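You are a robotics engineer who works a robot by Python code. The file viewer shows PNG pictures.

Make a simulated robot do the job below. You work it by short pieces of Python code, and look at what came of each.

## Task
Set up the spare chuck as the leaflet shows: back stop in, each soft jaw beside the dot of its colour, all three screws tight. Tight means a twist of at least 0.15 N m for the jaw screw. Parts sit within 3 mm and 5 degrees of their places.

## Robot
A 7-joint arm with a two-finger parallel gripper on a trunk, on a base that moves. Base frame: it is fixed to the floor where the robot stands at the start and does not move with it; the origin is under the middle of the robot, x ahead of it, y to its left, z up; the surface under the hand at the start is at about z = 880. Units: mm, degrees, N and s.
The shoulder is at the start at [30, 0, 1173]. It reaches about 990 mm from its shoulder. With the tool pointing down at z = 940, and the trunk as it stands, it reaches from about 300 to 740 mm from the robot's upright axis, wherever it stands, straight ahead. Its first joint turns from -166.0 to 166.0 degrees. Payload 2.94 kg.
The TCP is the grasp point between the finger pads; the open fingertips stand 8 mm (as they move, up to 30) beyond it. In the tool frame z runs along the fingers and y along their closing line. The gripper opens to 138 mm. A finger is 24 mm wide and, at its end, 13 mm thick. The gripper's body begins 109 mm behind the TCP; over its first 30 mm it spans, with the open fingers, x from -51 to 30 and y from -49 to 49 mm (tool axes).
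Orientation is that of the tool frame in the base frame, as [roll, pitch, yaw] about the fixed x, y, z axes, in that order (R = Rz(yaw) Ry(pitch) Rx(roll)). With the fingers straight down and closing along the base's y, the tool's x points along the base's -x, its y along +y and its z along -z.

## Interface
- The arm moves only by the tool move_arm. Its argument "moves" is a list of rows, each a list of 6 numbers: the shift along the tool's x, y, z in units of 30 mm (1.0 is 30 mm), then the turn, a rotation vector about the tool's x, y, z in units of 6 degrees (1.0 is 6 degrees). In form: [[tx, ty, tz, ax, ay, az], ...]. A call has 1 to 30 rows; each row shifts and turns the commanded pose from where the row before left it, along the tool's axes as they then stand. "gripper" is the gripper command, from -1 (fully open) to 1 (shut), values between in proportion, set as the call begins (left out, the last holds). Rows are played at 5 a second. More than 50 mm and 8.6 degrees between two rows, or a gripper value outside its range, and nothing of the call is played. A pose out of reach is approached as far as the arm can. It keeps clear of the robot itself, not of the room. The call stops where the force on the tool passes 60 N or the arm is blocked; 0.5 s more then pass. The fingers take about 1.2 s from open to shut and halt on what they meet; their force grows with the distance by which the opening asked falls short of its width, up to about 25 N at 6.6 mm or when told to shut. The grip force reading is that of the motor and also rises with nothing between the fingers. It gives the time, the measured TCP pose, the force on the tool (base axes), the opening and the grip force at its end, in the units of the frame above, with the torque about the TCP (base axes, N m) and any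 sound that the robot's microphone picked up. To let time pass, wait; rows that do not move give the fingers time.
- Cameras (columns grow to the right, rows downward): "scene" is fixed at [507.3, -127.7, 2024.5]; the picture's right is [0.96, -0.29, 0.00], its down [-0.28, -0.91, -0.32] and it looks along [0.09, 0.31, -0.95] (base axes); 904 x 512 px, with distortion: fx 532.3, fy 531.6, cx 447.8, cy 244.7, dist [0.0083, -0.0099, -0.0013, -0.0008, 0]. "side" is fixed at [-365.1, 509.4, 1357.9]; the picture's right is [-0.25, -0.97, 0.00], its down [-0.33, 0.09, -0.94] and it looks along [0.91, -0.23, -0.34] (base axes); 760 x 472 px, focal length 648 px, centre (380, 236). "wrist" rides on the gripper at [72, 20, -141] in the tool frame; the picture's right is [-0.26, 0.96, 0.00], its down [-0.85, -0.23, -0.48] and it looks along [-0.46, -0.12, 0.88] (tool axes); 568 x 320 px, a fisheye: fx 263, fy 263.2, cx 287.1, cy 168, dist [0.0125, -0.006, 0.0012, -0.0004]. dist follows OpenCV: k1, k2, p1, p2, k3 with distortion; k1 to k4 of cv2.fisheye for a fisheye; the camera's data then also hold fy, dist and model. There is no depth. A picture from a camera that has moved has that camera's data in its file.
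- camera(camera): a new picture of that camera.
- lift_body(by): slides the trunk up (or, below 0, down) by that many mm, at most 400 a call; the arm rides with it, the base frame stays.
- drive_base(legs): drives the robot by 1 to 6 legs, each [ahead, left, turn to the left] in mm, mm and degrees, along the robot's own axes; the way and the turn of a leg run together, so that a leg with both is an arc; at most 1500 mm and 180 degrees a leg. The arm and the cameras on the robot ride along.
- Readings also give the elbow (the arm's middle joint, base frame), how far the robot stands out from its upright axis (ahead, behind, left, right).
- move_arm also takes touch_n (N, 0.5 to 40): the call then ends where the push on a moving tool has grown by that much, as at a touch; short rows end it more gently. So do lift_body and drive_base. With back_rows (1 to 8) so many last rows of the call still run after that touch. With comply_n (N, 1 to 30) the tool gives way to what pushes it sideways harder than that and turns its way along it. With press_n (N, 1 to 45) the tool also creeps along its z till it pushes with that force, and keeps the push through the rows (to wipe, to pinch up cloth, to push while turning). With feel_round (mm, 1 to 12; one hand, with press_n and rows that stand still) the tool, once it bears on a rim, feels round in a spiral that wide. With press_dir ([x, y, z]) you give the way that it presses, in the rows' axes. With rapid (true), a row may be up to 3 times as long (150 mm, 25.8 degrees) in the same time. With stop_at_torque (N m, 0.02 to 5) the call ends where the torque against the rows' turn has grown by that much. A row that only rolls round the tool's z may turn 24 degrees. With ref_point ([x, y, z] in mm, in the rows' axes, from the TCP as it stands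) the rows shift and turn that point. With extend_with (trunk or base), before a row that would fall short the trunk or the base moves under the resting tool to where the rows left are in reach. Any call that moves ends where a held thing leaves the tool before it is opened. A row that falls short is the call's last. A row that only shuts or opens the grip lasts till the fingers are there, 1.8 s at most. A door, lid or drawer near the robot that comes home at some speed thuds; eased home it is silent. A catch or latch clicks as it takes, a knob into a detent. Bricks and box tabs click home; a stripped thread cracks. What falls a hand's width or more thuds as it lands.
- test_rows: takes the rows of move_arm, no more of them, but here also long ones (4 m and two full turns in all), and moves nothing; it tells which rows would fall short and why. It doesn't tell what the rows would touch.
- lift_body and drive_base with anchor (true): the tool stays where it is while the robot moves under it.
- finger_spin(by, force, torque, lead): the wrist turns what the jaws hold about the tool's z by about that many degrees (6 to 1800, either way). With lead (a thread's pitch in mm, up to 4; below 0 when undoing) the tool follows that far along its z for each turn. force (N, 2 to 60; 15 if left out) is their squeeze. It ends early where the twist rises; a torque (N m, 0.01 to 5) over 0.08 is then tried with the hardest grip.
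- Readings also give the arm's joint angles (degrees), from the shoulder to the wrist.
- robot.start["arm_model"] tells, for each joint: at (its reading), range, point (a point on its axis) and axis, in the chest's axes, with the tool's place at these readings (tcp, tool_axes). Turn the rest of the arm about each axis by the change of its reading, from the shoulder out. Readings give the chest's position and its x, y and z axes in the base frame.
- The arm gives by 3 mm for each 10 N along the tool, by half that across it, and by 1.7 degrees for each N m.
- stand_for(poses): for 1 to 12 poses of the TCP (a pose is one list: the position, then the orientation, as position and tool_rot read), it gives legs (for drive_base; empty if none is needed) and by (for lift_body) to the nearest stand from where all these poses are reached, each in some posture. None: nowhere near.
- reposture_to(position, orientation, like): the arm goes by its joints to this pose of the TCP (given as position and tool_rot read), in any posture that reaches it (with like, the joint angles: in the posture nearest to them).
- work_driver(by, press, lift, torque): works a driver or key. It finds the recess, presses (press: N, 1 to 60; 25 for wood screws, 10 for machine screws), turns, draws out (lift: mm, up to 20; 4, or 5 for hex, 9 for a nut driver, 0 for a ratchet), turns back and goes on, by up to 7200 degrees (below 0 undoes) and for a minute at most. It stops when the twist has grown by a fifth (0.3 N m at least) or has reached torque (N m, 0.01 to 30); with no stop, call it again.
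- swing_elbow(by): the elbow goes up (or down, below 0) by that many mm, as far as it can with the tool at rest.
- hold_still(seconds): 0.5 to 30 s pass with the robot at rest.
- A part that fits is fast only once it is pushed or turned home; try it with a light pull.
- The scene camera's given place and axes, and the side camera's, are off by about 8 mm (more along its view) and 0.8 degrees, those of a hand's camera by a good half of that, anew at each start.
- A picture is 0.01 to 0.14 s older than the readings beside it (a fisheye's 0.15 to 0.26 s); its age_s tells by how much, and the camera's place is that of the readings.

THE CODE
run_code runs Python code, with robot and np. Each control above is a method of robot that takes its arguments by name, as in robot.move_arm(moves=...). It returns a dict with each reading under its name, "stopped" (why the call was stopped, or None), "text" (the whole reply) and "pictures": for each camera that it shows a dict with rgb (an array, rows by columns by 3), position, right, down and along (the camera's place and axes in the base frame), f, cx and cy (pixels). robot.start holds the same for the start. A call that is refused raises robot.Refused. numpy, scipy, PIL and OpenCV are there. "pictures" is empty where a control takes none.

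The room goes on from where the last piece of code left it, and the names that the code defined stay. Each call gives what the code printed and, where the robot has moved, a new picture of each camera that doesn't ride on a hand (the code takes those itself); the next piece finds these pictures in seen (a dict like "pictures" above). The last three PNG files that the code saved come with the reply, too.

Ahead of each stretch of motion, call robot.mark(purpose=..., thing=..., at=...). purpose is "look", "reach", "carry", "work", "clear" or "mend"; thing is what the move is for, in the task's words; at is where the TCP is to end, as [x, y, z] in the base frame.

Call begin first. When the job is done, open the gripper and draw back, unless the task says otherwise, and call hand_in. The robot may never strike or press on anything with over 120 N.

Request:
begin()

```text
The code runs in /workdir/runs/start0.
time_s: 0.0
position: [284.9, 328.0, 1244.1]
tool_rot: [180.0, -0.1, 179.9]
ft_force: [-0.4, 0.3, 0.4]
ft_torque: [0.02, 0.0, 0.03]
gripper_width: 138.0
finger_force: 0.0
joint angles: [-20.2, 5.6, 34.8, 93.3, -3.2, 82.1, 55.3]
elbow: [82.1, 40.4, 1528.8]
trunk travel left (down, up): [-393.0, 61.0]
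robot x, y, heading: [0.4, 2.7, -0.2]
stands out: [335.0, 283.0, 421.0, 283.0]
chest position: [0.6, -0.2, 1172.4]
chest axes: [[1.0, 0.0, 0.0], [0.0, 1.0, 0.0], [0.0, 0.0, 1.0]]
at 0 s; pictures: scene, side
```

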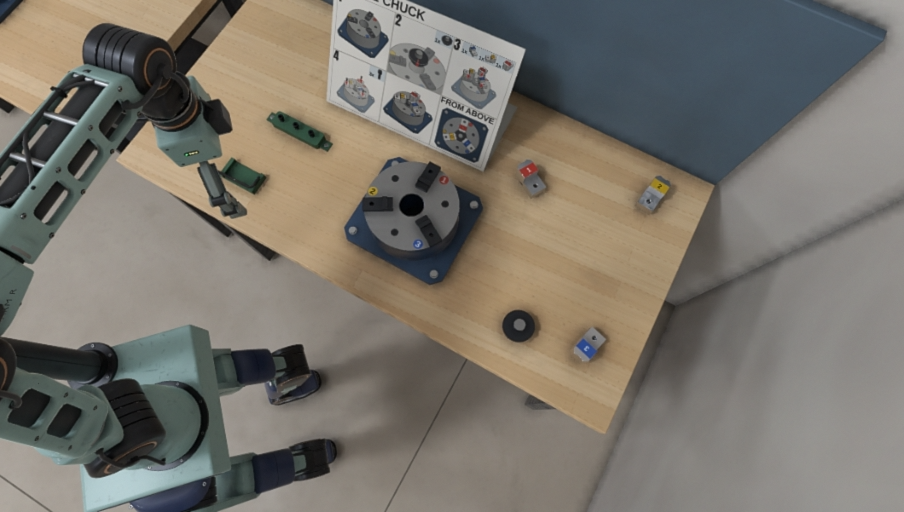

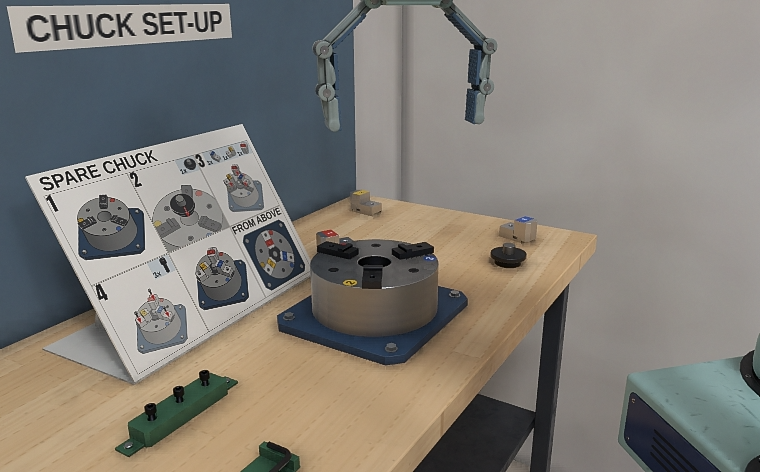

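```python
from PIL import Image
import cv2
print(robot.start.keys())
print(robot.start['text'])
print(robot.start['arm_model'])
P={}
for c in ['scene','side','wrist']:
    r=robot.camera(camera=c)
    P[c]=r['pictures'][c]
    print(c,{k:v for k,v in P[c].items() if k!='rgb'})
def crop(p,box,s,name):
    im=Image.fromarray(p['rgb'] if isinstance(p,dict) else p).crop(box)
    im=im.resize((int(im.width*s),int(im.height*s)),Image.BICUBIC); im.save(name)
crop(P['scene'],(310,0,540,180),5,'a.png')
crop(P['side'],(10,110,330,390),4,'b.png')
crop(P['wrist'],(0,0,568,320),2,'c.png')
```

```text
dict_keys(['stopped', 'text', 'time_s', 'position', 'tool_rot', 'ft_force', 'ft_torque', 'gripper_width', 'finger_force', 'joint angles', 'elbow', 'trunk travel left (down, up)', 'robot x, y, heading', 'stands out', 'chest position', 'chest axes', 'pictures', 'arm_model'])
time_s: 0.0
position: [284.9, 328.0, 1244.1]
tool_rot: [180.0, -0.1, 179.9]
ft_force: [-0.4, 0.3, 0.4]
ft_torque: [0.02, 0.0, 0.03]
gripper_width: 138.0
finger_force: 0.0
joint angles: [-20.2, 5.6, 34.8, 93.3, -3.2, 82.1, 55.3]
elbow: [82.1, 40.4, 1528.8]
trunk travel left (down, up): [-393.0, 61.0]
robot x, y, heading: [0.4, 2.7, -0.2]
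stands out: [335.0, 283.0, 421.0, 283.0]
chest position: [0.6, -0.2, 1172.4]
chest axes: [[1.0, 0.0, 0.0], [0.0, 1.0, 0.0], [0.0, 0.0, 1.0]]
{'at': [-20.2, 5.59, 34.77, 93.26, -3.19, 82.14, 55.3], 'range': [[-164.0, 164.0], [-84.0, 118.0], [-147.0, 147.0], [2.0, 147.0], [-164.0, 164.0], [-115.0, 115.0], [-172.0, 172.0]], 'point': [[30.0, 0.0, -140.0], [30.0, 0.0, 0.0], [39.9, 3.6, 107.5], [82.4, 40.1, 355.6], [149.8, 134.0, 374.1], [284.1, 327.8, 341.6], [284.1, 327.9, 271.6]], 'axis': [[0.0, 0.0, -1.0], [-0.3454, 0.9385, 0.0], [0.0914, 0.0336, 0.9952], [-0.8163, 0.5749, 0.0555], [0.5642, 0.8143, -0.1364], [-0.8219, 0.5696, 0.0004], [-0.0001, 0.0006, -1.0]], 'slides': [False, False, False, False, False, False, False], 'tcp': [284.1, 328.0, 69.6], 'tool_axes': [[-1.0, 0.0004, 0.0001], [0.0004, 1.0, 0.0006], [-0.0001, 0.0006, -1.0]]}
scene {'position': array([ 507.3, -127.7, 2024.5]), 'right': array([ 0.9567, -0.291 ,  0.    ]), 'down': array([-0.2755, -0.9056, -0.3225]), 'along': array([ 0.0939,  0.3085, -0.9466]), 'f': 532.3, 'cx': 447.8, 'cy': 244.7, 'fy': 531.6, 'dist': array([ 0.0083, -0.0099, -0.0013, -0.0008,  0.    ]), 'model': 'radial', 'age_s': 0.088}
side {'position': array([-365.1,  509.4, 1357.9]), 'right': array([-0.2489, -0.9685,  0.    ]), 'down': array([-0.3327,  0.0855, -0.9391]), 'along': array([ 0.9096, -0.2337, -0.3436]), 'f': 648.4, 'cx': 380.0, 'cy': 236.0, 'age_s': 0.106}
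wrist {'position': array([ 212.5,  348.8, 1384.6]), 'right': array([0.2621, 0.9651, 0.0015]), 'down': array([ 0.8493, -0.2314,  0.4745]), 'along': array([ 0.4583, -0.1231, -0.8802]), 'f': 263.0, 'cx': 287.1, 'cy': 168.0, 'fy': 263.2, 'dist': array([ 0.0125, -0.006 ,  0.0012, -0.0004]), 'model': 'fisheye', 'age_s': 0.216}
at 0 s; pictures: a.png, b.png, c.png
```

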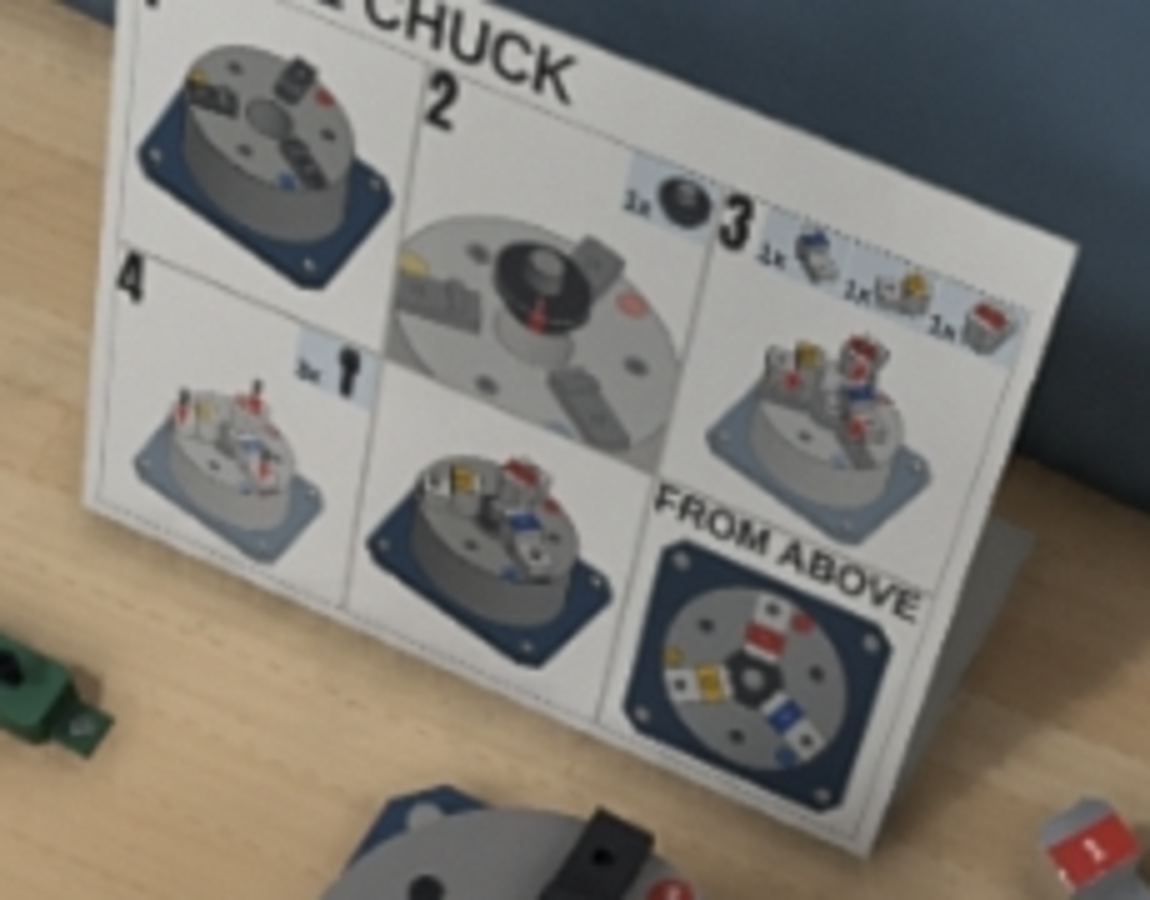

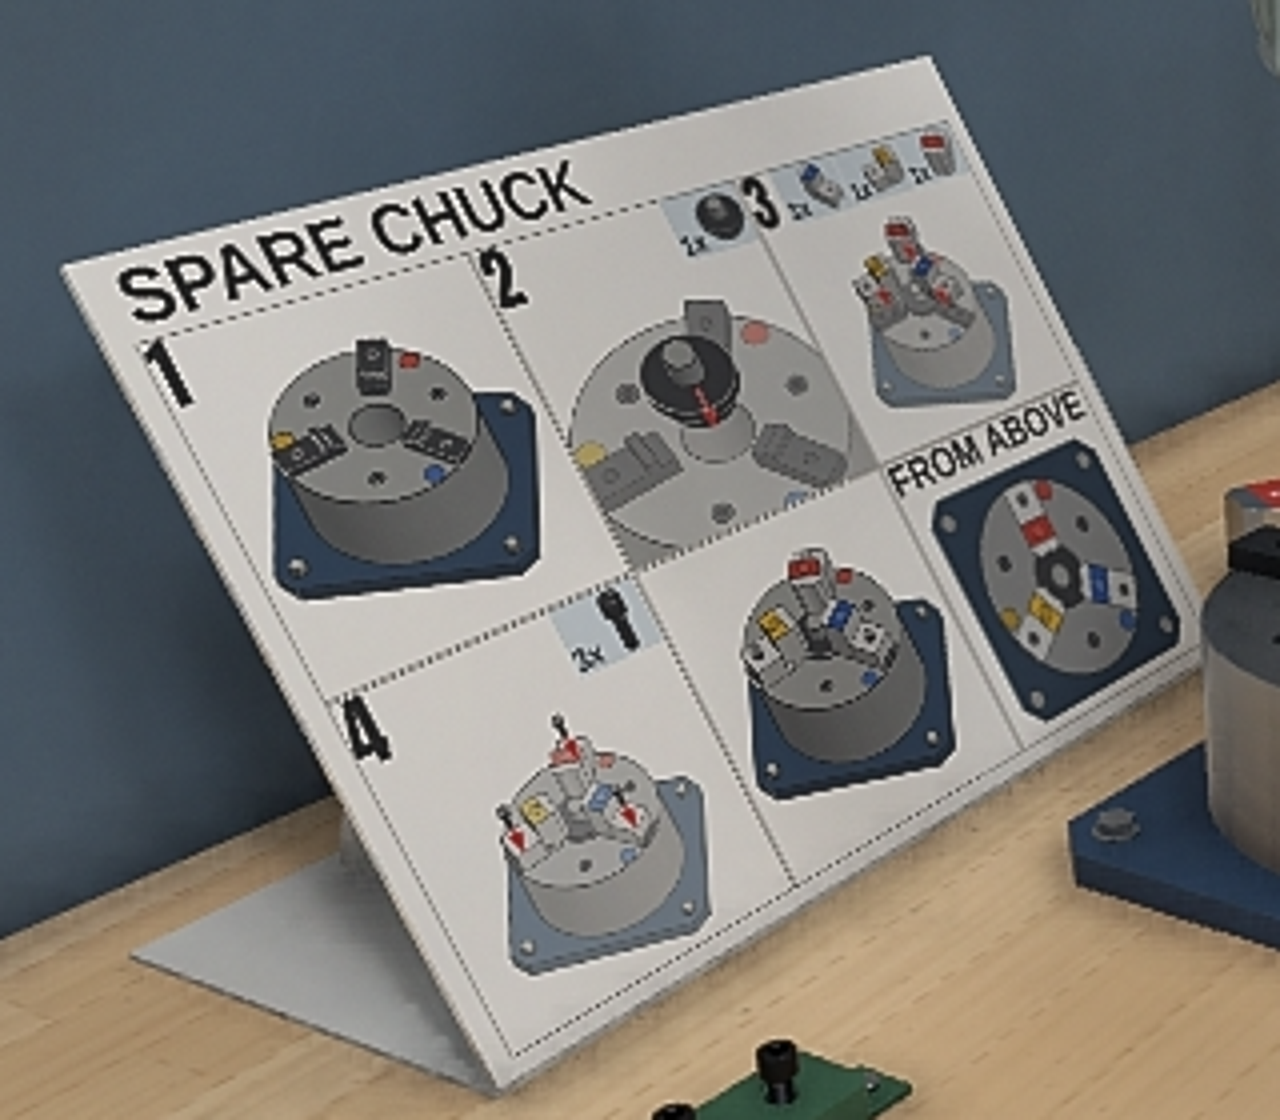

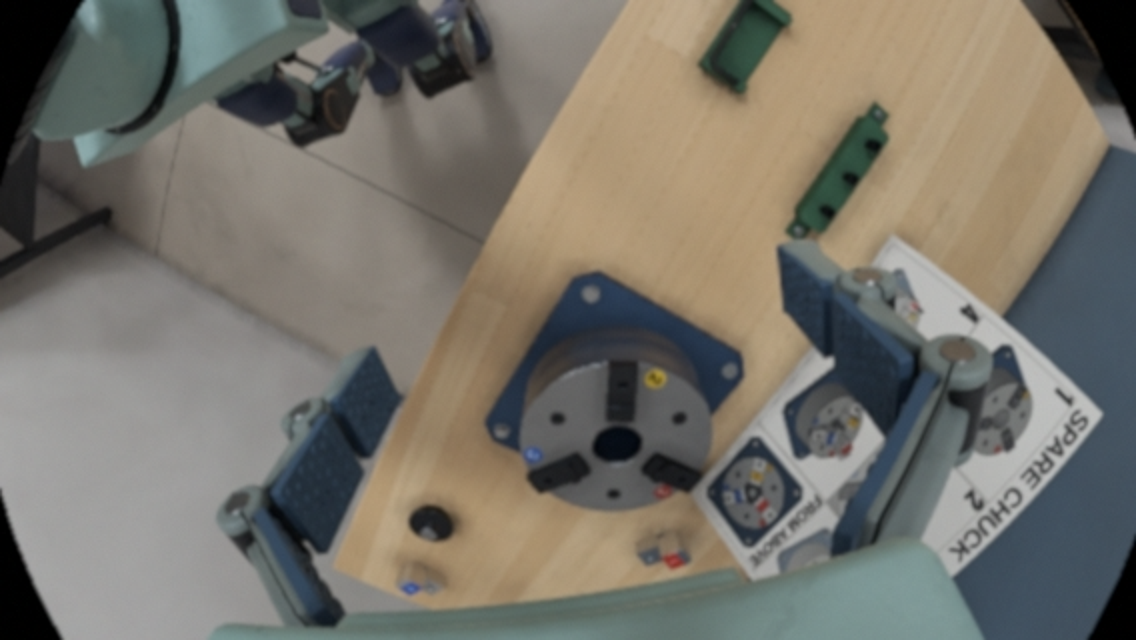

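```python
def snap(c,n=6):
    ps=[robot.camera(camera=c)['pictures'][c] for _ in range(n)]
    p=dict(ps[-1]); p['rgb']=np.clip(np.mean([q['rgb'].astype(float) for q in ps],0)+.5,0,255).astype(np.uint8); return p
for c in ['scene','side','wrist']: P[c]=snap(c,10)
P0=dict(P)
def crop(p,box,s,name=None,g=1.0):
    a=p['rgb'] if isinstance(p,dict) else p
    a=(255*(a/255.)**g).astype(np.uint8)
    im=Image.fromarray(a).crop(box)
    im=im.resize((int(im.width*s),int(im.height*s)),Image.BICUBIC)
    if name: im.save(name)
    return im
def tile(ims,name,cols=2):
    w=max(i.width for i in ims); h=max(i.height for i in ims)
    rows=(len(ims)+cols-1)//cols
    o=Image.new('RGB',(w*cols,h*rows))
    for k,i in enumerate(ims): o.paste(i,((k%cols)*w,(k//cols)*h))
    o.save(name)
crop(P['scene'],(335,145,495,295),7,'a.png',0.6)
crop(P['side'],(270,180,550,370),5,'b.png',0.7)
crop(P['side'],(100,352,320,472),6,'c.png',0.7)
print(robot.camera(camera='side')['text'])
```

```text
taken
at 0 s; pictures: a.png, b.png, c.png
```

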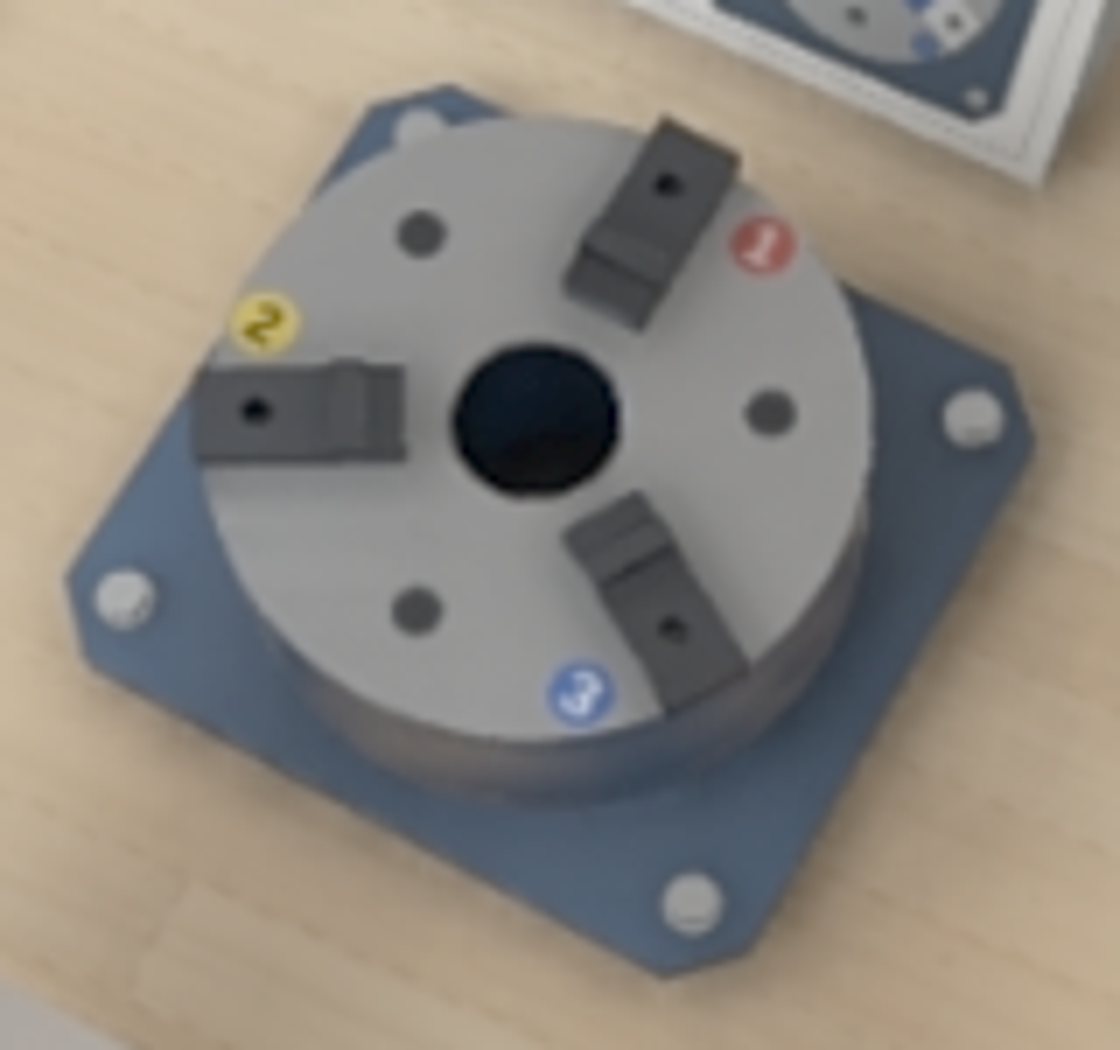

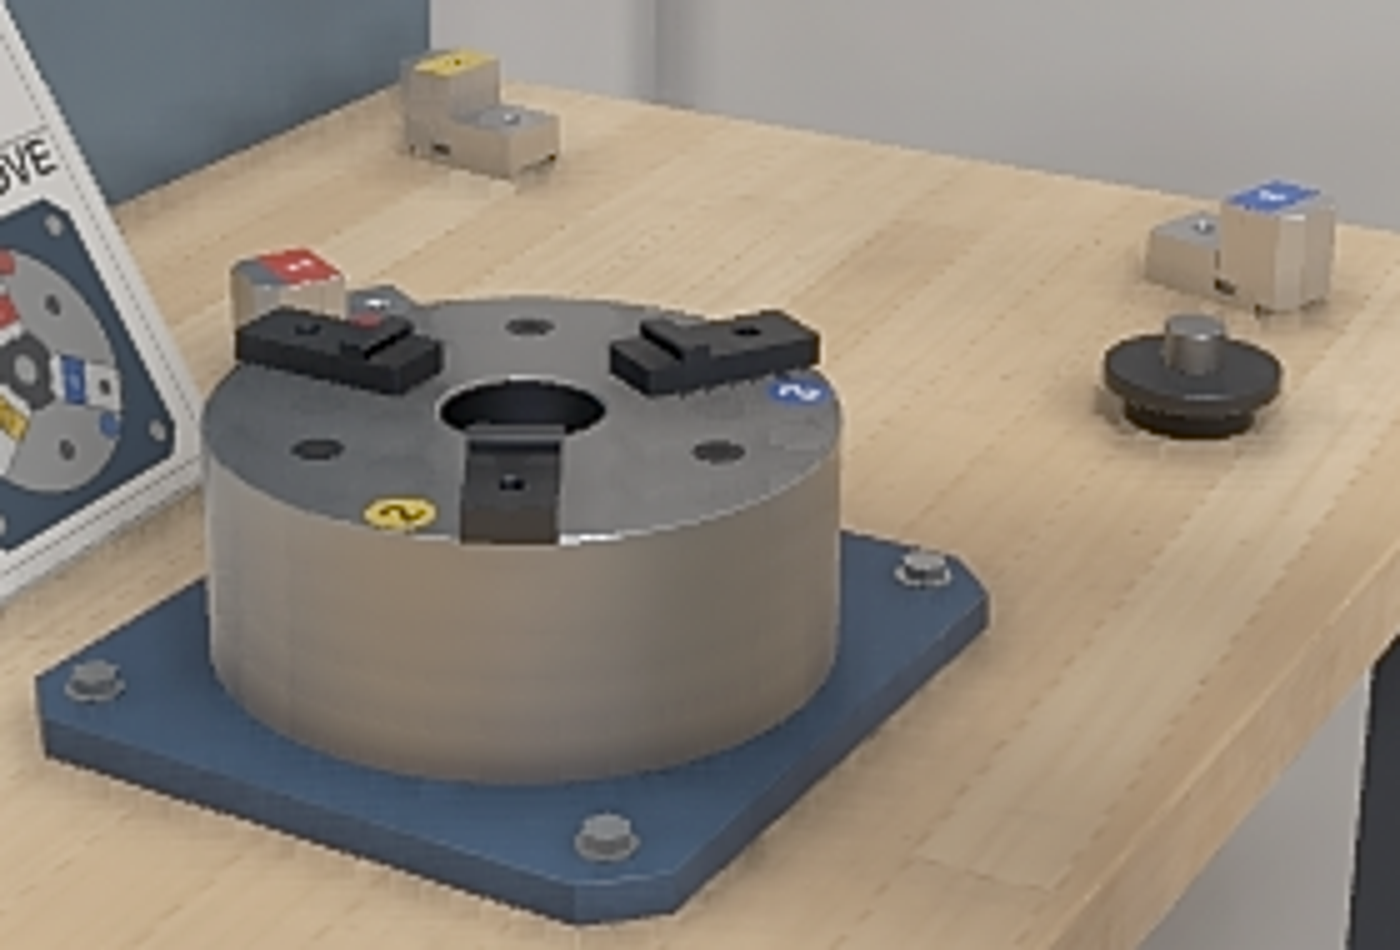

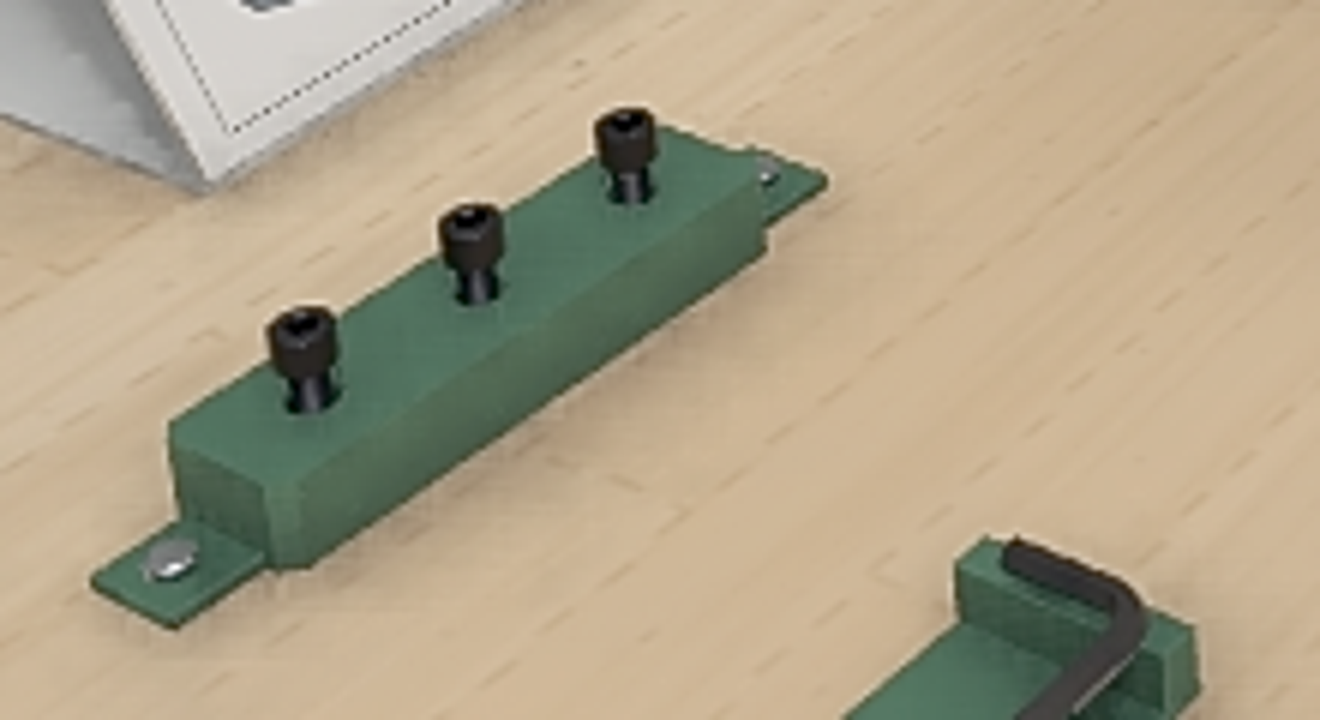

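```python
S=P['scene']
tile([crop(S,(x-30,y-30,x+30,y+30),9,g=0.7) for x,y in [(532,179),(655,194),(520,326),(590,344)]],'a.png')
crop(S,(205,95,345,225),8,'b.png',0.7)
S=P['side']
tile([crop(S,(x-30,y-25,x+30,y+25),10,g=0.7) for x,y in [(365,203),(335,240),(518,230),(508,256)]],'c.png')
```

```text
at 0 s; pictures: a.png, b.png, c.png
```

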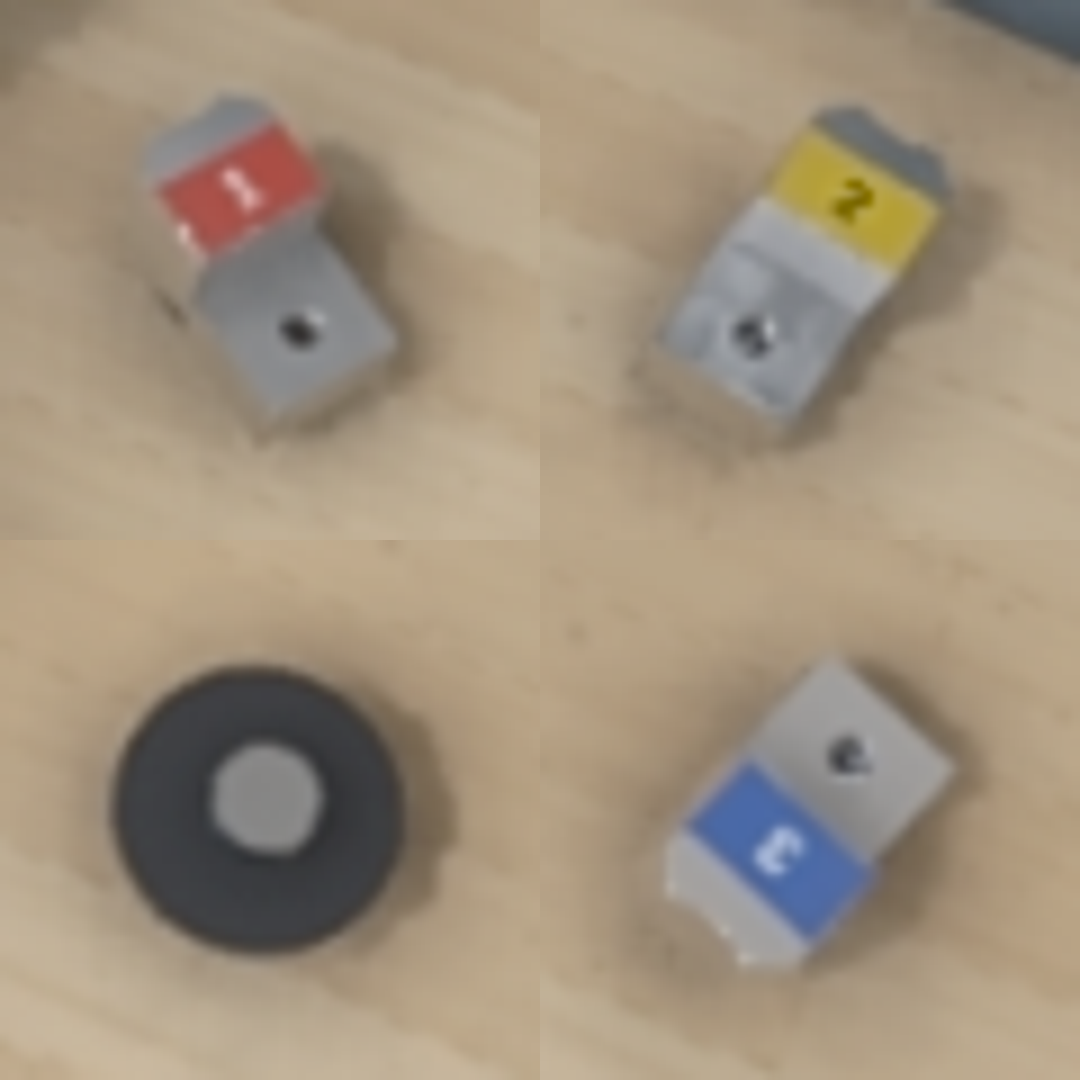

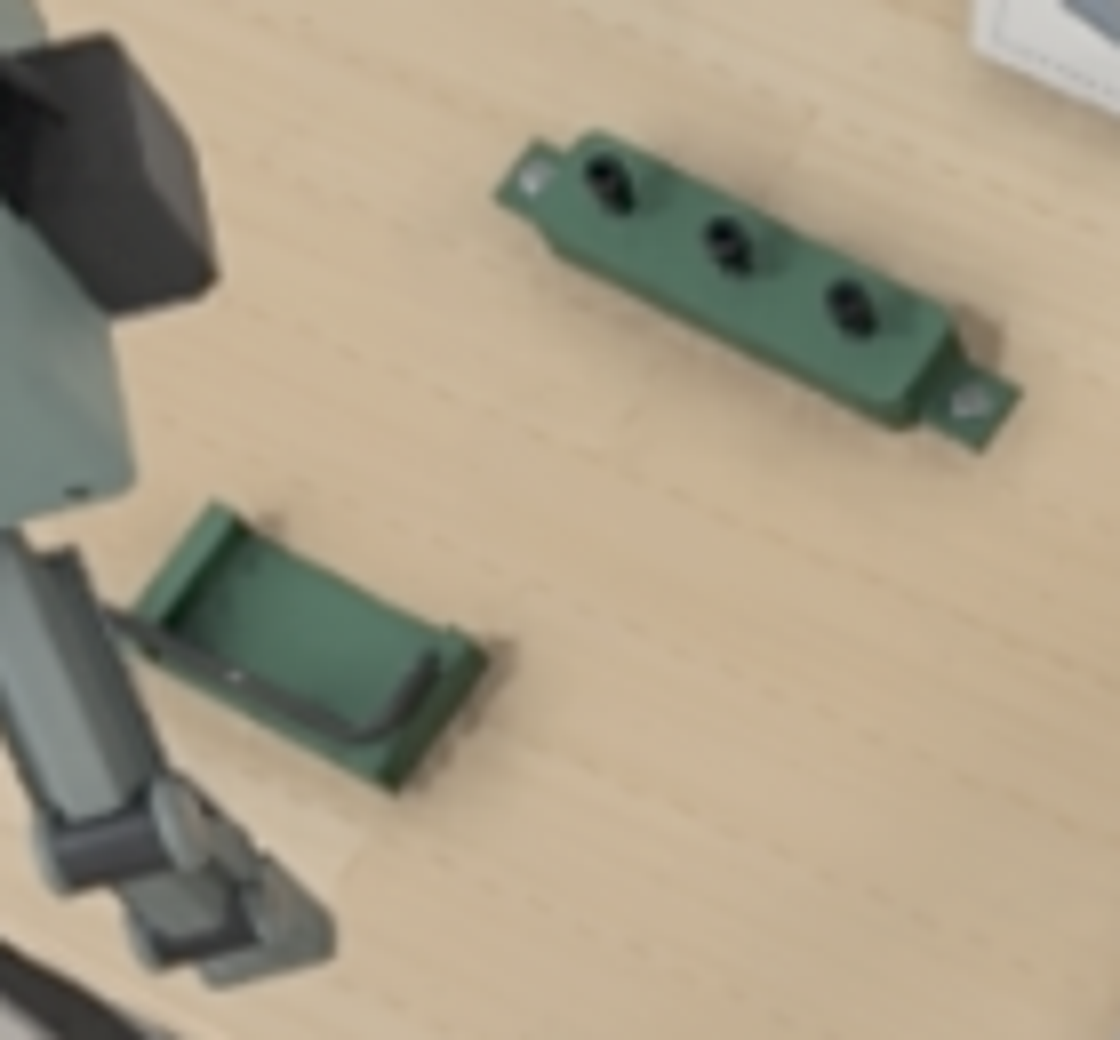

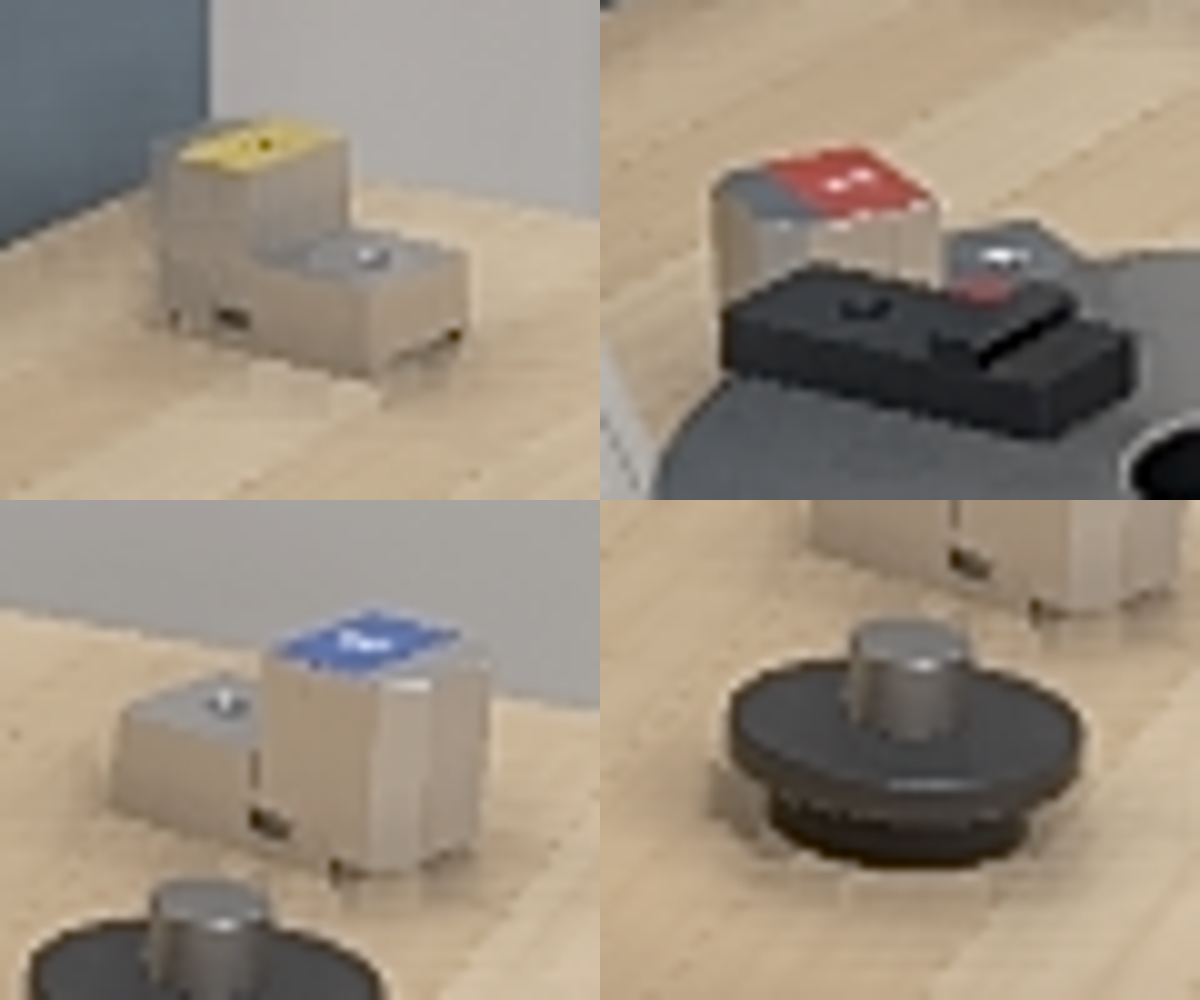

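```python
from scipy.spatial.transform import Rotation as Rot
from scipy.optimize import least_squares
np.set_printoptions(precision=2,suppress=True,linewidth=150)
def camR(p):
    R=np.array([p['right'],p['down'],p['along']],float).T
    u,_,vt=np.linalg.svd(R); return u@vt
def projc(p,Xc):
    Xc=np.atleast_2d(Xc); fx=p['f']; fy=p.get('fy',fx); m=p.get('model')
    if m=='fisheye':
        k=p['dist']; r=np.hypot(Xc[:,0],Xc[:,1])+1e-12; th=np.arctan2(r,Xc[:,2])
        td=th*(1+k[0]*th**2+k[1]*th**4+k[2]*th**6+k[3]*th**8)
        x=Xc[:,0]/r*td; y=Xc[:,1]/r*td
    else:
        x=Xc[:,0]/Xc[:,2]; y=Xc[:,1]/Xc[:,2]
        if m=='radial':
            k1,k2,p1,p2,k3=p['dist']; r2=x*x+y*y; d=1+k1*r2+k2*r2**2+k3*r2**3
            x,y=x*d+2*p1*x*y+p2*(r2+2*x*x), y*d+p1*(r2+2*y*y)+2*p2*x*y
    return np.c_[fx*x+p['cx'],fy*y+p['cy']]
def proj(p,X):
    return projc(p,(np.atleast_2d(X)-p['position'])@camR(p))
def ray(p,uv):
    fx=p['f']; fy=p.get('fy',fx); m=p.get('model')
    K=np.array([[fx,0,p['cx']],[0,fy,p['cy']],[0,0,1.]]); pt=np.array([[uv]],float)
    if m=='fisheye': x=cv2.fisheye.undistortPoints(pt,K,np.array(p['dist'],float))[0,0]
    elif m=='radial': x=cv2.undistortPoints(pt,K,np.array(p['dist'],float))[0,0]
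    else: x=np.array([(uv[0]-p['cx'])/fx,(uv[1]-p['cy'])/fy])
    d=camR(p)@np.array([x[0],x[1],1]); return d/np.linalg.norm(d)
def onz(p,uv,z):
    d=ray(p,uv); return p['position']+d*(z-p['position'][2])/d[2]
def tri(obs):
    A=np.zeros((3,3)); b=np.zeros(3)
    for p,uv in obs:
        d=ray(p,uv); M=np.eye(3)-np.outer(d,d); A+=M; b+=M@p['position']
    X=np.linalg.solve(A,b)
    return X,[np.linalg.norm(proj(p,X)[0]-uv) for p,uv in obs]
def un(x0,y0,s): return lambda u,v: np.array([x0+u/s-.5,y0+v/s-.5])
a=un(335,145,7); b=un(270,180,5); w=un(0,0,2); a2=un(205,95,8); b2=un(100,352,6)
OBS0={
'dotY':dict(scene=a(265,322),side=b(400,514)),
'dotB':dict(scene=a(581,693),side=b(796,390)),
'holeY':dict(scene=a(256,410),side=b(512,484)),
'holeB':dict(scene=a(673,628),side=b(748,330)),
'holeR':dict(scene=a(668,185),side=b(308,328)),
'g1':dict(scene=a(422,234),side=b(317,449)),
'g2':dict(scene=a(417,611),side=b(719,452)),
'g3':dict(scene=a(770,413),side=b(531,326)),
'rivL':dict(scene=a2(535,180),side=b2(170,559)),
'rivR':dict(scene=a2(968,402),side=b2(762,169)),
's1':dict(scene=a2(604,174),side=b2(301,321)),
's2':dict(scene=a2(724,236),side=b2(470,217)),
's3':dict(scene=a2(847,299),side=b2(625,121)),
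'jR':dict(scene=un(502,149,9)(240,188),side=un(305,215,10)(250,182)),
'jY':dict(scene=un(625,164,9)(314,200),side=un(335,178,10)(262,145)),
'jB':dict(scene=un(560,314,9)(240,310),side=un(488,205,10)(366,141)),
'stop':dict(scene=un(490,296,9)(267,258),side=un(478,231,10)(310,140)),
}
for k,o in OBS0.items():
    X,e=tri([(P0[c],uv) for c,uv in o.items()]); print(k,X,np.array(e),proj(P0['wrist'],X)*2)
crop(P0['wrist'],(190,120,390,310),6,'a.png',0.7)
crop(P0['wrist'],(330,0,460,130),8,'b.png',0.7)
```

```text
dotY [484.66 355.83 980.74] [ 9.67 14.19] [[658.38 377.16]]
dotB [543.1  215.04 980.56] [ 9.27 12.14] [[531.75 454.41]]
holeY [474.82 324.59 990.45] [ 9.62 13.98] [[624.05 382.05]]
holeB [573.87 222.09 990.76] [ 9.74 12.41] [[546.85 481.14]]
holeR [614.23 358.79 991.48] [ 9.79 12.81] [[683.5  481.71]]
g1 [538.43 370.14 980.94] [ 9.65 13.59] [[682.26 418.4 ]]
g2 [503.51 253.28 980.23] [ 9.54 13.16] [[557.   416.64]]
g3 [622.57 282.36 981.  ] [ 9.78 12.37] [[613.7  495.17]]
rivL [301.1  652.86 895.3 ] [ 9.58 20.21] [[887.98 110.07]]
rivR [407.7  540.67 896.52] [ 9.77 17.4 ] [[805.11 227.88]]
s1 [326.51 627.16 926.53] [ 9.67 19.36] [[885.85 142.32]]
s2 [355.46 596.76 926.48] [ 9.66 18.45] [[862.48 175.75]]
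s3 [384.91 566.36 926.18] [ 9.62 17.53] [[838.06 209.96]]
jR [832.83 324.68 934.45] [ 9.9  11.24] [[673.14 563.71]]
jY [1098.61  201.36  934.02] [10.07  9.33] [[624.2 657.1]]
jB [809.15 -82.86 932.28] [9.74 9.58] [[405.7  589.37]]
stop [697.02   3.68 924.29] [ 9.43 10.39] [[423.71 534.81]]
at 0 s; pictures: a.png, b.png
```

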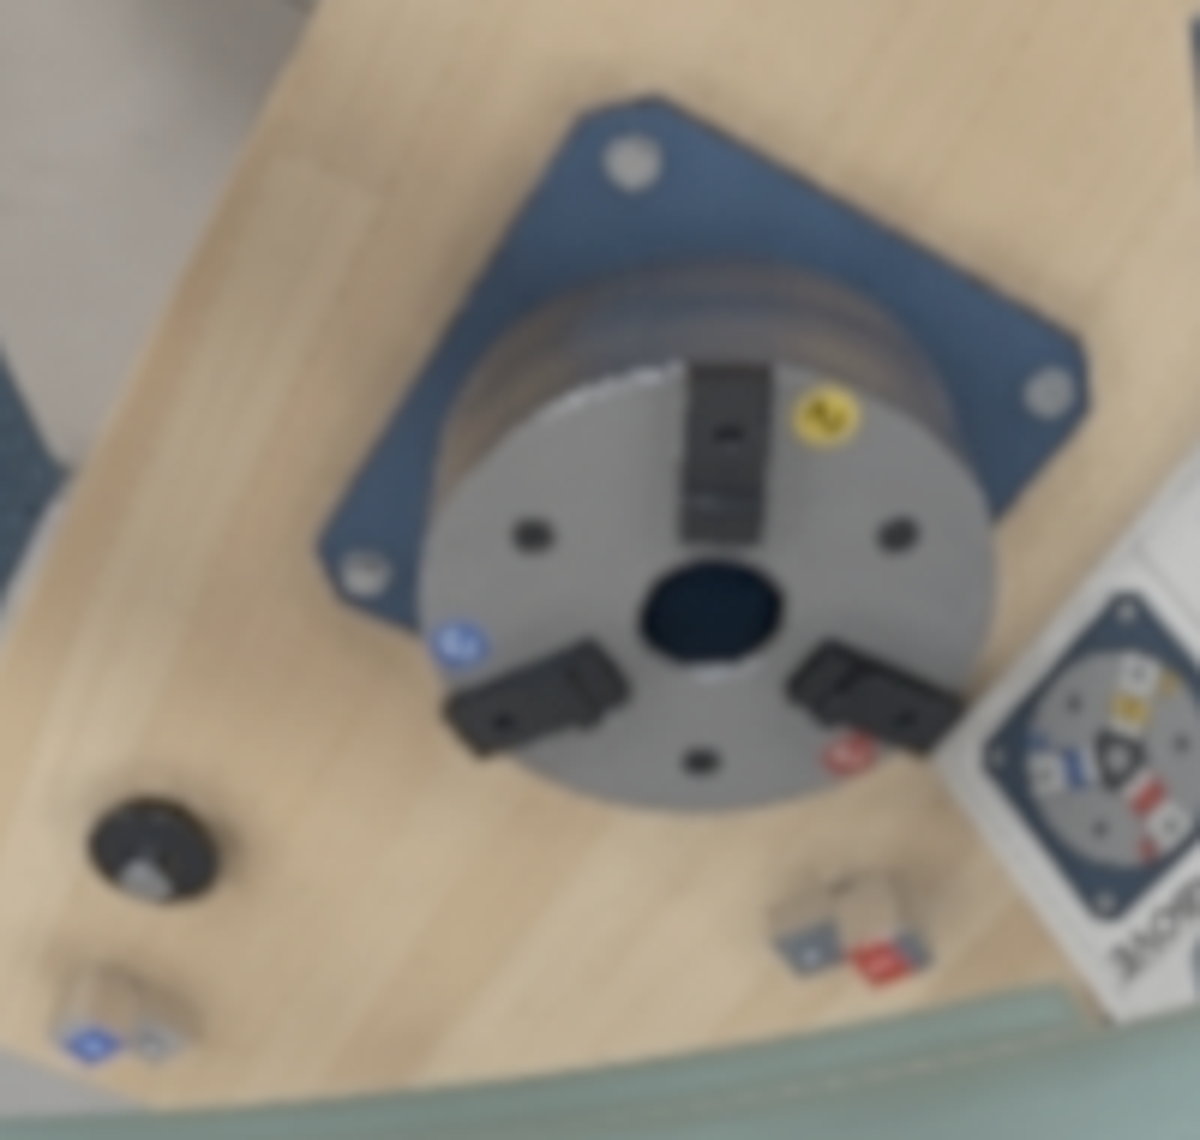

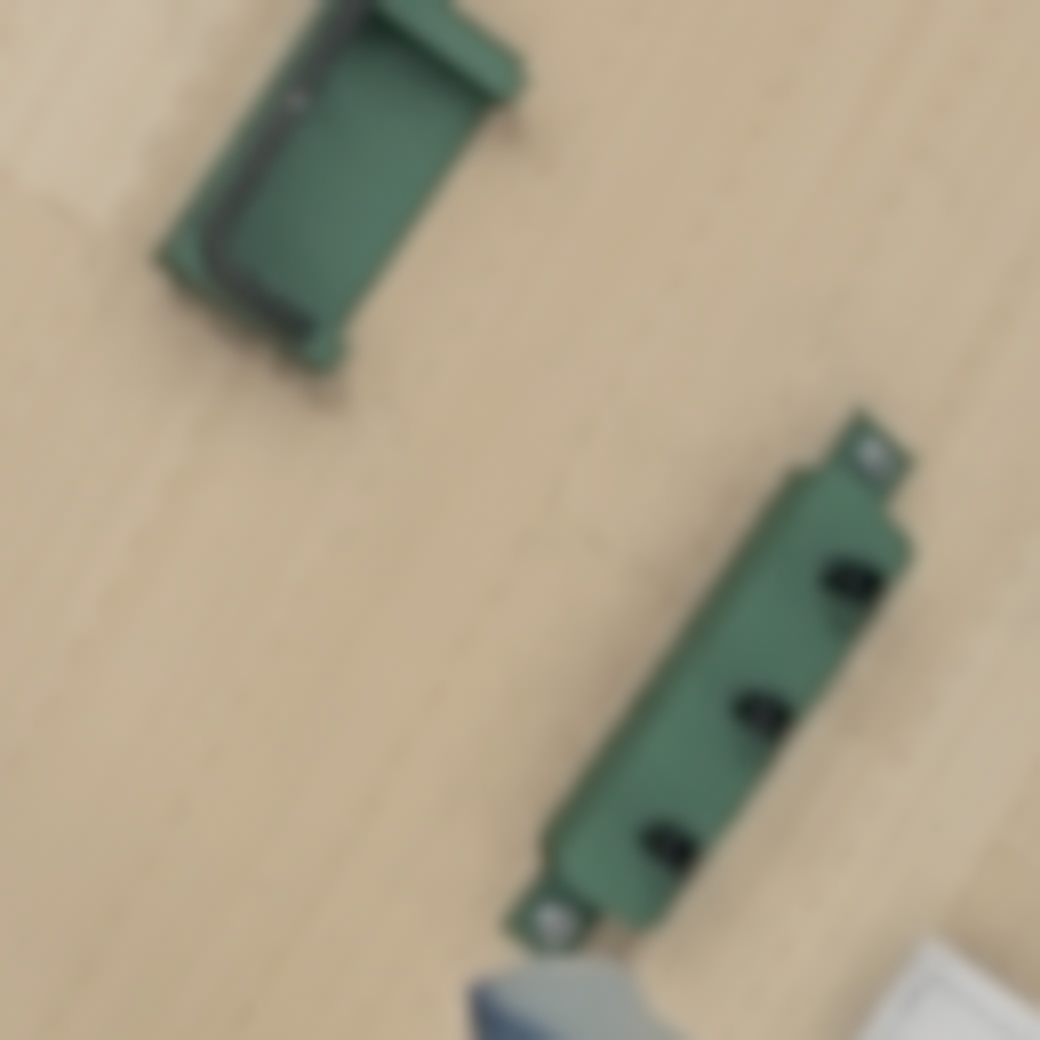

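```python
wa=un(190,120,6); wb=un(330,0,8)
W0=dict(dotY=wa(826,416),dotB=wa(459,645),holeY=wa(729,432),holeB=wa(503,721),holeR=wa(905,718),g1=wa(898,535),g2=wa(533,535),g3=wa(701,762),
 rivL=wb(871,455),rivR=wb(551,919),s1=wb(864,581),s2=wb(773,716),s3=wb(679,848),jR=wa(880,963),jB=wa(91,1044),stop=wa(146,882))
VIEWS={'scene':('scene',P0['scene']),'side':('side',P0['side']),'w0':('wrist',P0['wrist'])}
OBS=[]  # (view, point, uv, sigma)
for k,o in OBS0.items():
    for c,uv in o.items(): OBS.append((c,k,uv,0.6 if k[0]=='s' and k!='stop' else 0.3))
for k,uv in W0.items(): OBS.append(('w0',k,uv,0.6 if k[0]=='s' else 0.3))
FIXED={}  # point -> (xyz, sigma)
EXTRA=[]
def corr(p,d):
    q=dict(p); R=camR(p); R2=R@Rot.from_rotvec(np.radians(d[3:6])).as_matrix()
    q['position']=p['position']+R@d[:3]; q['right'],q['down'],q['along']=R2.T; return q
CAL={c:np.zeros(6) for c in ['scene','side','wrist']}; PTS={}; VD={}
def ba(verbose=True):
    names=sorted({o[1] for o in OBS})
    names=[n for n in names if sum(o[1]==n for o in OBS)>=2 or n in FIXED]
    for n in names:
        if n not in PTS:
            PTS[n]=np.array(FIXED[n][0],float) if n in FIXED else tri([(corr(VIEWS[v][1],CAL[VIEWS[v][0]]),uv) for v,k,uv,s in OBS if k==n])[0]
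    cams=['scene','side','wrist']; wv=[v for v in VIEWS if VIEWS[v][0]=='wrist']
    x0=np.r_[np.concatenate([CAL[c] for c in cams]),np.zeros(6*len(wv)),np.concatenate([PTS[n] for n in names])]
    byv={v:[o for o in OBS if o[0]==v and o[1] in names] for v in VIEWS}
    def unp(x):
        cal={c:x[6*i:6*i+6] for i,c in enumerate(cams)}; vd={v:x[18+6*i:24+6*i] for i,v in enumerate(wv)}
        o=18+6*len(wv); return cal,vd,{n:x[o+3*i:o+3*i+3] for i,n in enumerate(names)}
    def res(x,show=False):
        cal,vd,pts=unp(x); r=[]
        for c in cams:
            s=np.array([4,4,7,.55,.55,.55])*(0.55 if c=='wrist' else 1); r+=list(cal[c]/s)
        for v in wv: r+=list(vd[v]/np.array([.35,.35,.35,.07,.07,.07]))
        for v,(c,p) in VIEWS.items():
            if not byv[v]: continue
            q=corr(p,cal[c]+(vd[v] if v in vd else 0))
            e=proj(q,np.array([pts[o[1]] for o in byv[v]]))-np.array([o[2] for o in byv[v]])
            if show: print(v,'rms %.2f'%np.sqrt((e**2).mean()),[(o[1],ee.round(1).tolist()) for o,ee in zip(byv[v],e) if np.abs(ee).max()>2*o[3]])
            r+=list((e/np.array([o[3] for o in byv[v]])[:,None]).ravel())
        for n,(X,s) in FIXED.items():
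            if n in pts: r+=list((pts[n]-X)/s)
        for f in EXTRA: r+=list(f(pts,cal))
        return np.array(r)
    s=least_squares(res,x0,loss='soft_l1',f_scale=2.5)
    cal,vd,pts=unp(s.x); CAL.update(cal); PTS.update(pts); VD.update(vd)
    sd=np.sqrt(np.diag(np.linalg.inv(s.jac.T@s.jac))); c2,_,p2=unp(sd)
    res(s.x,True)
    for c in cams: print(c,cal[c],'+-',c2[c])
    if verbose:
        for n in names:
            if verbose is True or n in verbose: print(n,pts[n],'+-',p2[n])
def level(pts,cal):
    r=[]
    for grp in (['dotY','dotB','g1','g2','g3'],['holeY','holeB','holeR'],['s1','s2','s3'],['jR','jY','jB'],['rivL','rivR']):
        z=np.array([pts[g][2] for g in grp]); r+=list((z-z.mean())/0.2)
    return r
EXTRA.append(level)
ba()
def V(v): c,p=VIEWS[v]; return corr(p,CAL[c]+VD.get(v,0))
```

```text
scene rms 0.13 []
side rms 0.14 []
w0 rms 0.21 []
scene [ 5.23  2.75  8.61 -1.16 -0.09 -0.27] +- [4.03 3.51 5.97 0.2  0.21 0.21]
side [-5.   -1.13  2.32 -0.03 -0.6   0.16] +- [3.07 3.05 4.85 0.12 0.22 0.12]
wrist [-0.81 -1.17 -5.04  0.11 -0.12 -0.  ] +- [2.01 2.02 3.34 0.18 0.2  0.2 ]
dotB [548.86 210.48 970.45] +- [3.83 2.91 4.12]
dotY [488.46 351.52 970.38] +- [3.56 2.74 4.12]
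g1 [541.93 366.45 970.4 ] +- [3.82 2.88 4.12]
g2 [508.77 248.62 970.37] +- [3.63 2.77 4.12]
g3 [627.26 278.93 970.44] +- [4.25 3.04 4.13]
holeB [579.17 217.8  980.59] +- [3.96 2.96 4.09]
holeR [617.59 355.88 980.59] +- [4.19 3.04 4.09]
holeY [479.09 320.34 980.51] +- [3.48 2.69 4.08]
jB [817.79 -87.16 922.61] +- [5.65 4.54 4.72]
jR [836.92 322.98 922.68] +- [5.67 3.69 4.71]
jY [1103.92  201.29  922.61] +- [7.66 4.56 4.74]
rivL [300.48 647.69 883.95] +- [3.38 3.63 4.7 ]
rivR [408.9  536.08 884.1 ] +- [3.63 3.2  4.69]
s1 [326.31 622.45 914.97] +- [3.44 3.51 4.52]
s2 [355.88 592.18 914.96] +- [3.5  3.39 4.52]
s3 [385.28 561.94 914.95] +- [3.58 3.29 4.52]
stop [705.05  -1.12 914.44] +- [4.88 3.9  4.61]
at 0 s; pictures: none, as the robot has not moved
```

```python
sc,sd=V('scene'),V('side')
C=np.mean([PTS[k] for k in ['holeY','holeB','holeR']],0); print('C',C,np.mean([PTS[k] for k in ['g1','g2','g3']],0))
for k in 'YBR':
    d=PTS['hole'+k]-C; print(k,np.linalg.norm(d),np.degrees(np.arctan2(d[1],d[0])))
def ortho(p,c,z,ang=0,half=50,s=6,g=0.7,grid=10,halfy=None):
    # top view, x right (turned by ang), y up
    hy=halfy or half
    u=(np.arange(int(2*half*s))+.5)/s-half; v=hy-(np.arange(int(2*hy*s))+.5)/s
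    U,Vv=np.meshgrid(u,v); ca,sa=np.cos(np.radians(ang)),np.sin(np.radians(ang))
    X=np.c_[(c[0]+U*ca-Vv*sa).ravel(),(c[1]+U*sa+Vv*ca).ravel(),np.full(U.size,z)]
    uv=proj(p,X).astype(np.float32).reshape(U.shape+(2,))
    im=cv2.remap((255*(p['rgb']/255.)**g).astype(np.uint8),uv[...,0],uv[...,1],cv2.INTER_CUBIC)
    if grid:
        for gx in range(-int(half//grid)*grid,int(half)+1,grid):
            for gy in range(-int(hy//grid)*grid,int(hy)+1,grid):
                cv2.circle(im,(int((gx+half)*s),int((hy-gy)*s)),2 if gx==0 and gy==0 else 1,(0,255,0) if gx and gy else (255,0,255),-1)
    return Image.fromarray(im)
tile([ortho(sc,PTS['jR'],922.6,0,55,5),ortho(sc,PTS['jY'],922.6,0,55,5),ortho(sc,PTS['jB'],922.6,0,55,5),ortho(sc,PTS['stop'],898,0,55,5)],'a.png')
ortho(sc,C,980.6,0,110,5,0.5).save('b.png')
for n,o1,o2 in [('hR',un(502,149,9)(302,330),un(305,215,10)(403,255)),('hY',un(625,164,9)(215,335),un(335,178,10)(372,258)),('hB',un(560,314,9)(308,216),un(488,205,10)(227,203))]:
    X,e=tri([(sc,o1),(sd,o2)]); d=X-PTS['j'+n[1]]; print(n,X,e,d,np.hypot(*d[:2]),np.degrees(np.arctan2(d[1],d[0])))
for n,uv in [('tc1',(604,433)),('tc2',(714,184)),('tc3',(118,160)),('leafBL',(327,101)),('leafBR',(483,171))]: print(n,onz(sc,uv,880))
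print('leafTR',tri([(sc,(525,49)),(sd,(242,124))]))
print('leafTL',tri([(V('w0'),(551,206)),(sd,(25.5,176.5))]))
```

```text
C [558.62 298.01 980.56] [559.32 298.   970.4 ]
Y 82.60227031540171 164.31055828899184
B 82.80270306363705 -75.62752531387646
R 82.62525172159273 44.4619306254968
hR [845.22 290.63 901.12] [np.float64(0.1210751664256006), np.float64(0.1359460617779161)] [  8.29 -32.35 -21.55] 33.39911976717936 -75.62105993330354
hY [1077.43  180.87  900.3 ] [np.float64(0.11717907946913143), np.float64(0.11041842770658686)] [-26.49 -20.41 -22.31] 33.44569827122442 -142.38386296483262
hB [847.15 -70.56 900.64] [np.float64(0.12546360620509164), np.float64(0.12342440748525174)] [ 29.36  16.61 -21.98] 33.734305201157156 29.49279657444006
tc1 [ 803.05 -254.46  880.  ]
tc2 [1250.16  181.74  880.  ]
tc3 [-66.7  638.73 880.  ]
leafBL [438.65 655.12 880.  ]
leafBR [746.68 367.31 880.  ]
leafTR (array([ 849.59,  475.6 , 1144.22]), [np.float64(0.21892891728367517), np.float64(0.22646889867970188)])
leafTL (array([ 539.82,  764.84, 1145.35]), [np.float64(0.36717112779861016), np.float64(0.6521472035301871)])
at 0 s; pictures: a.png, b.png
```

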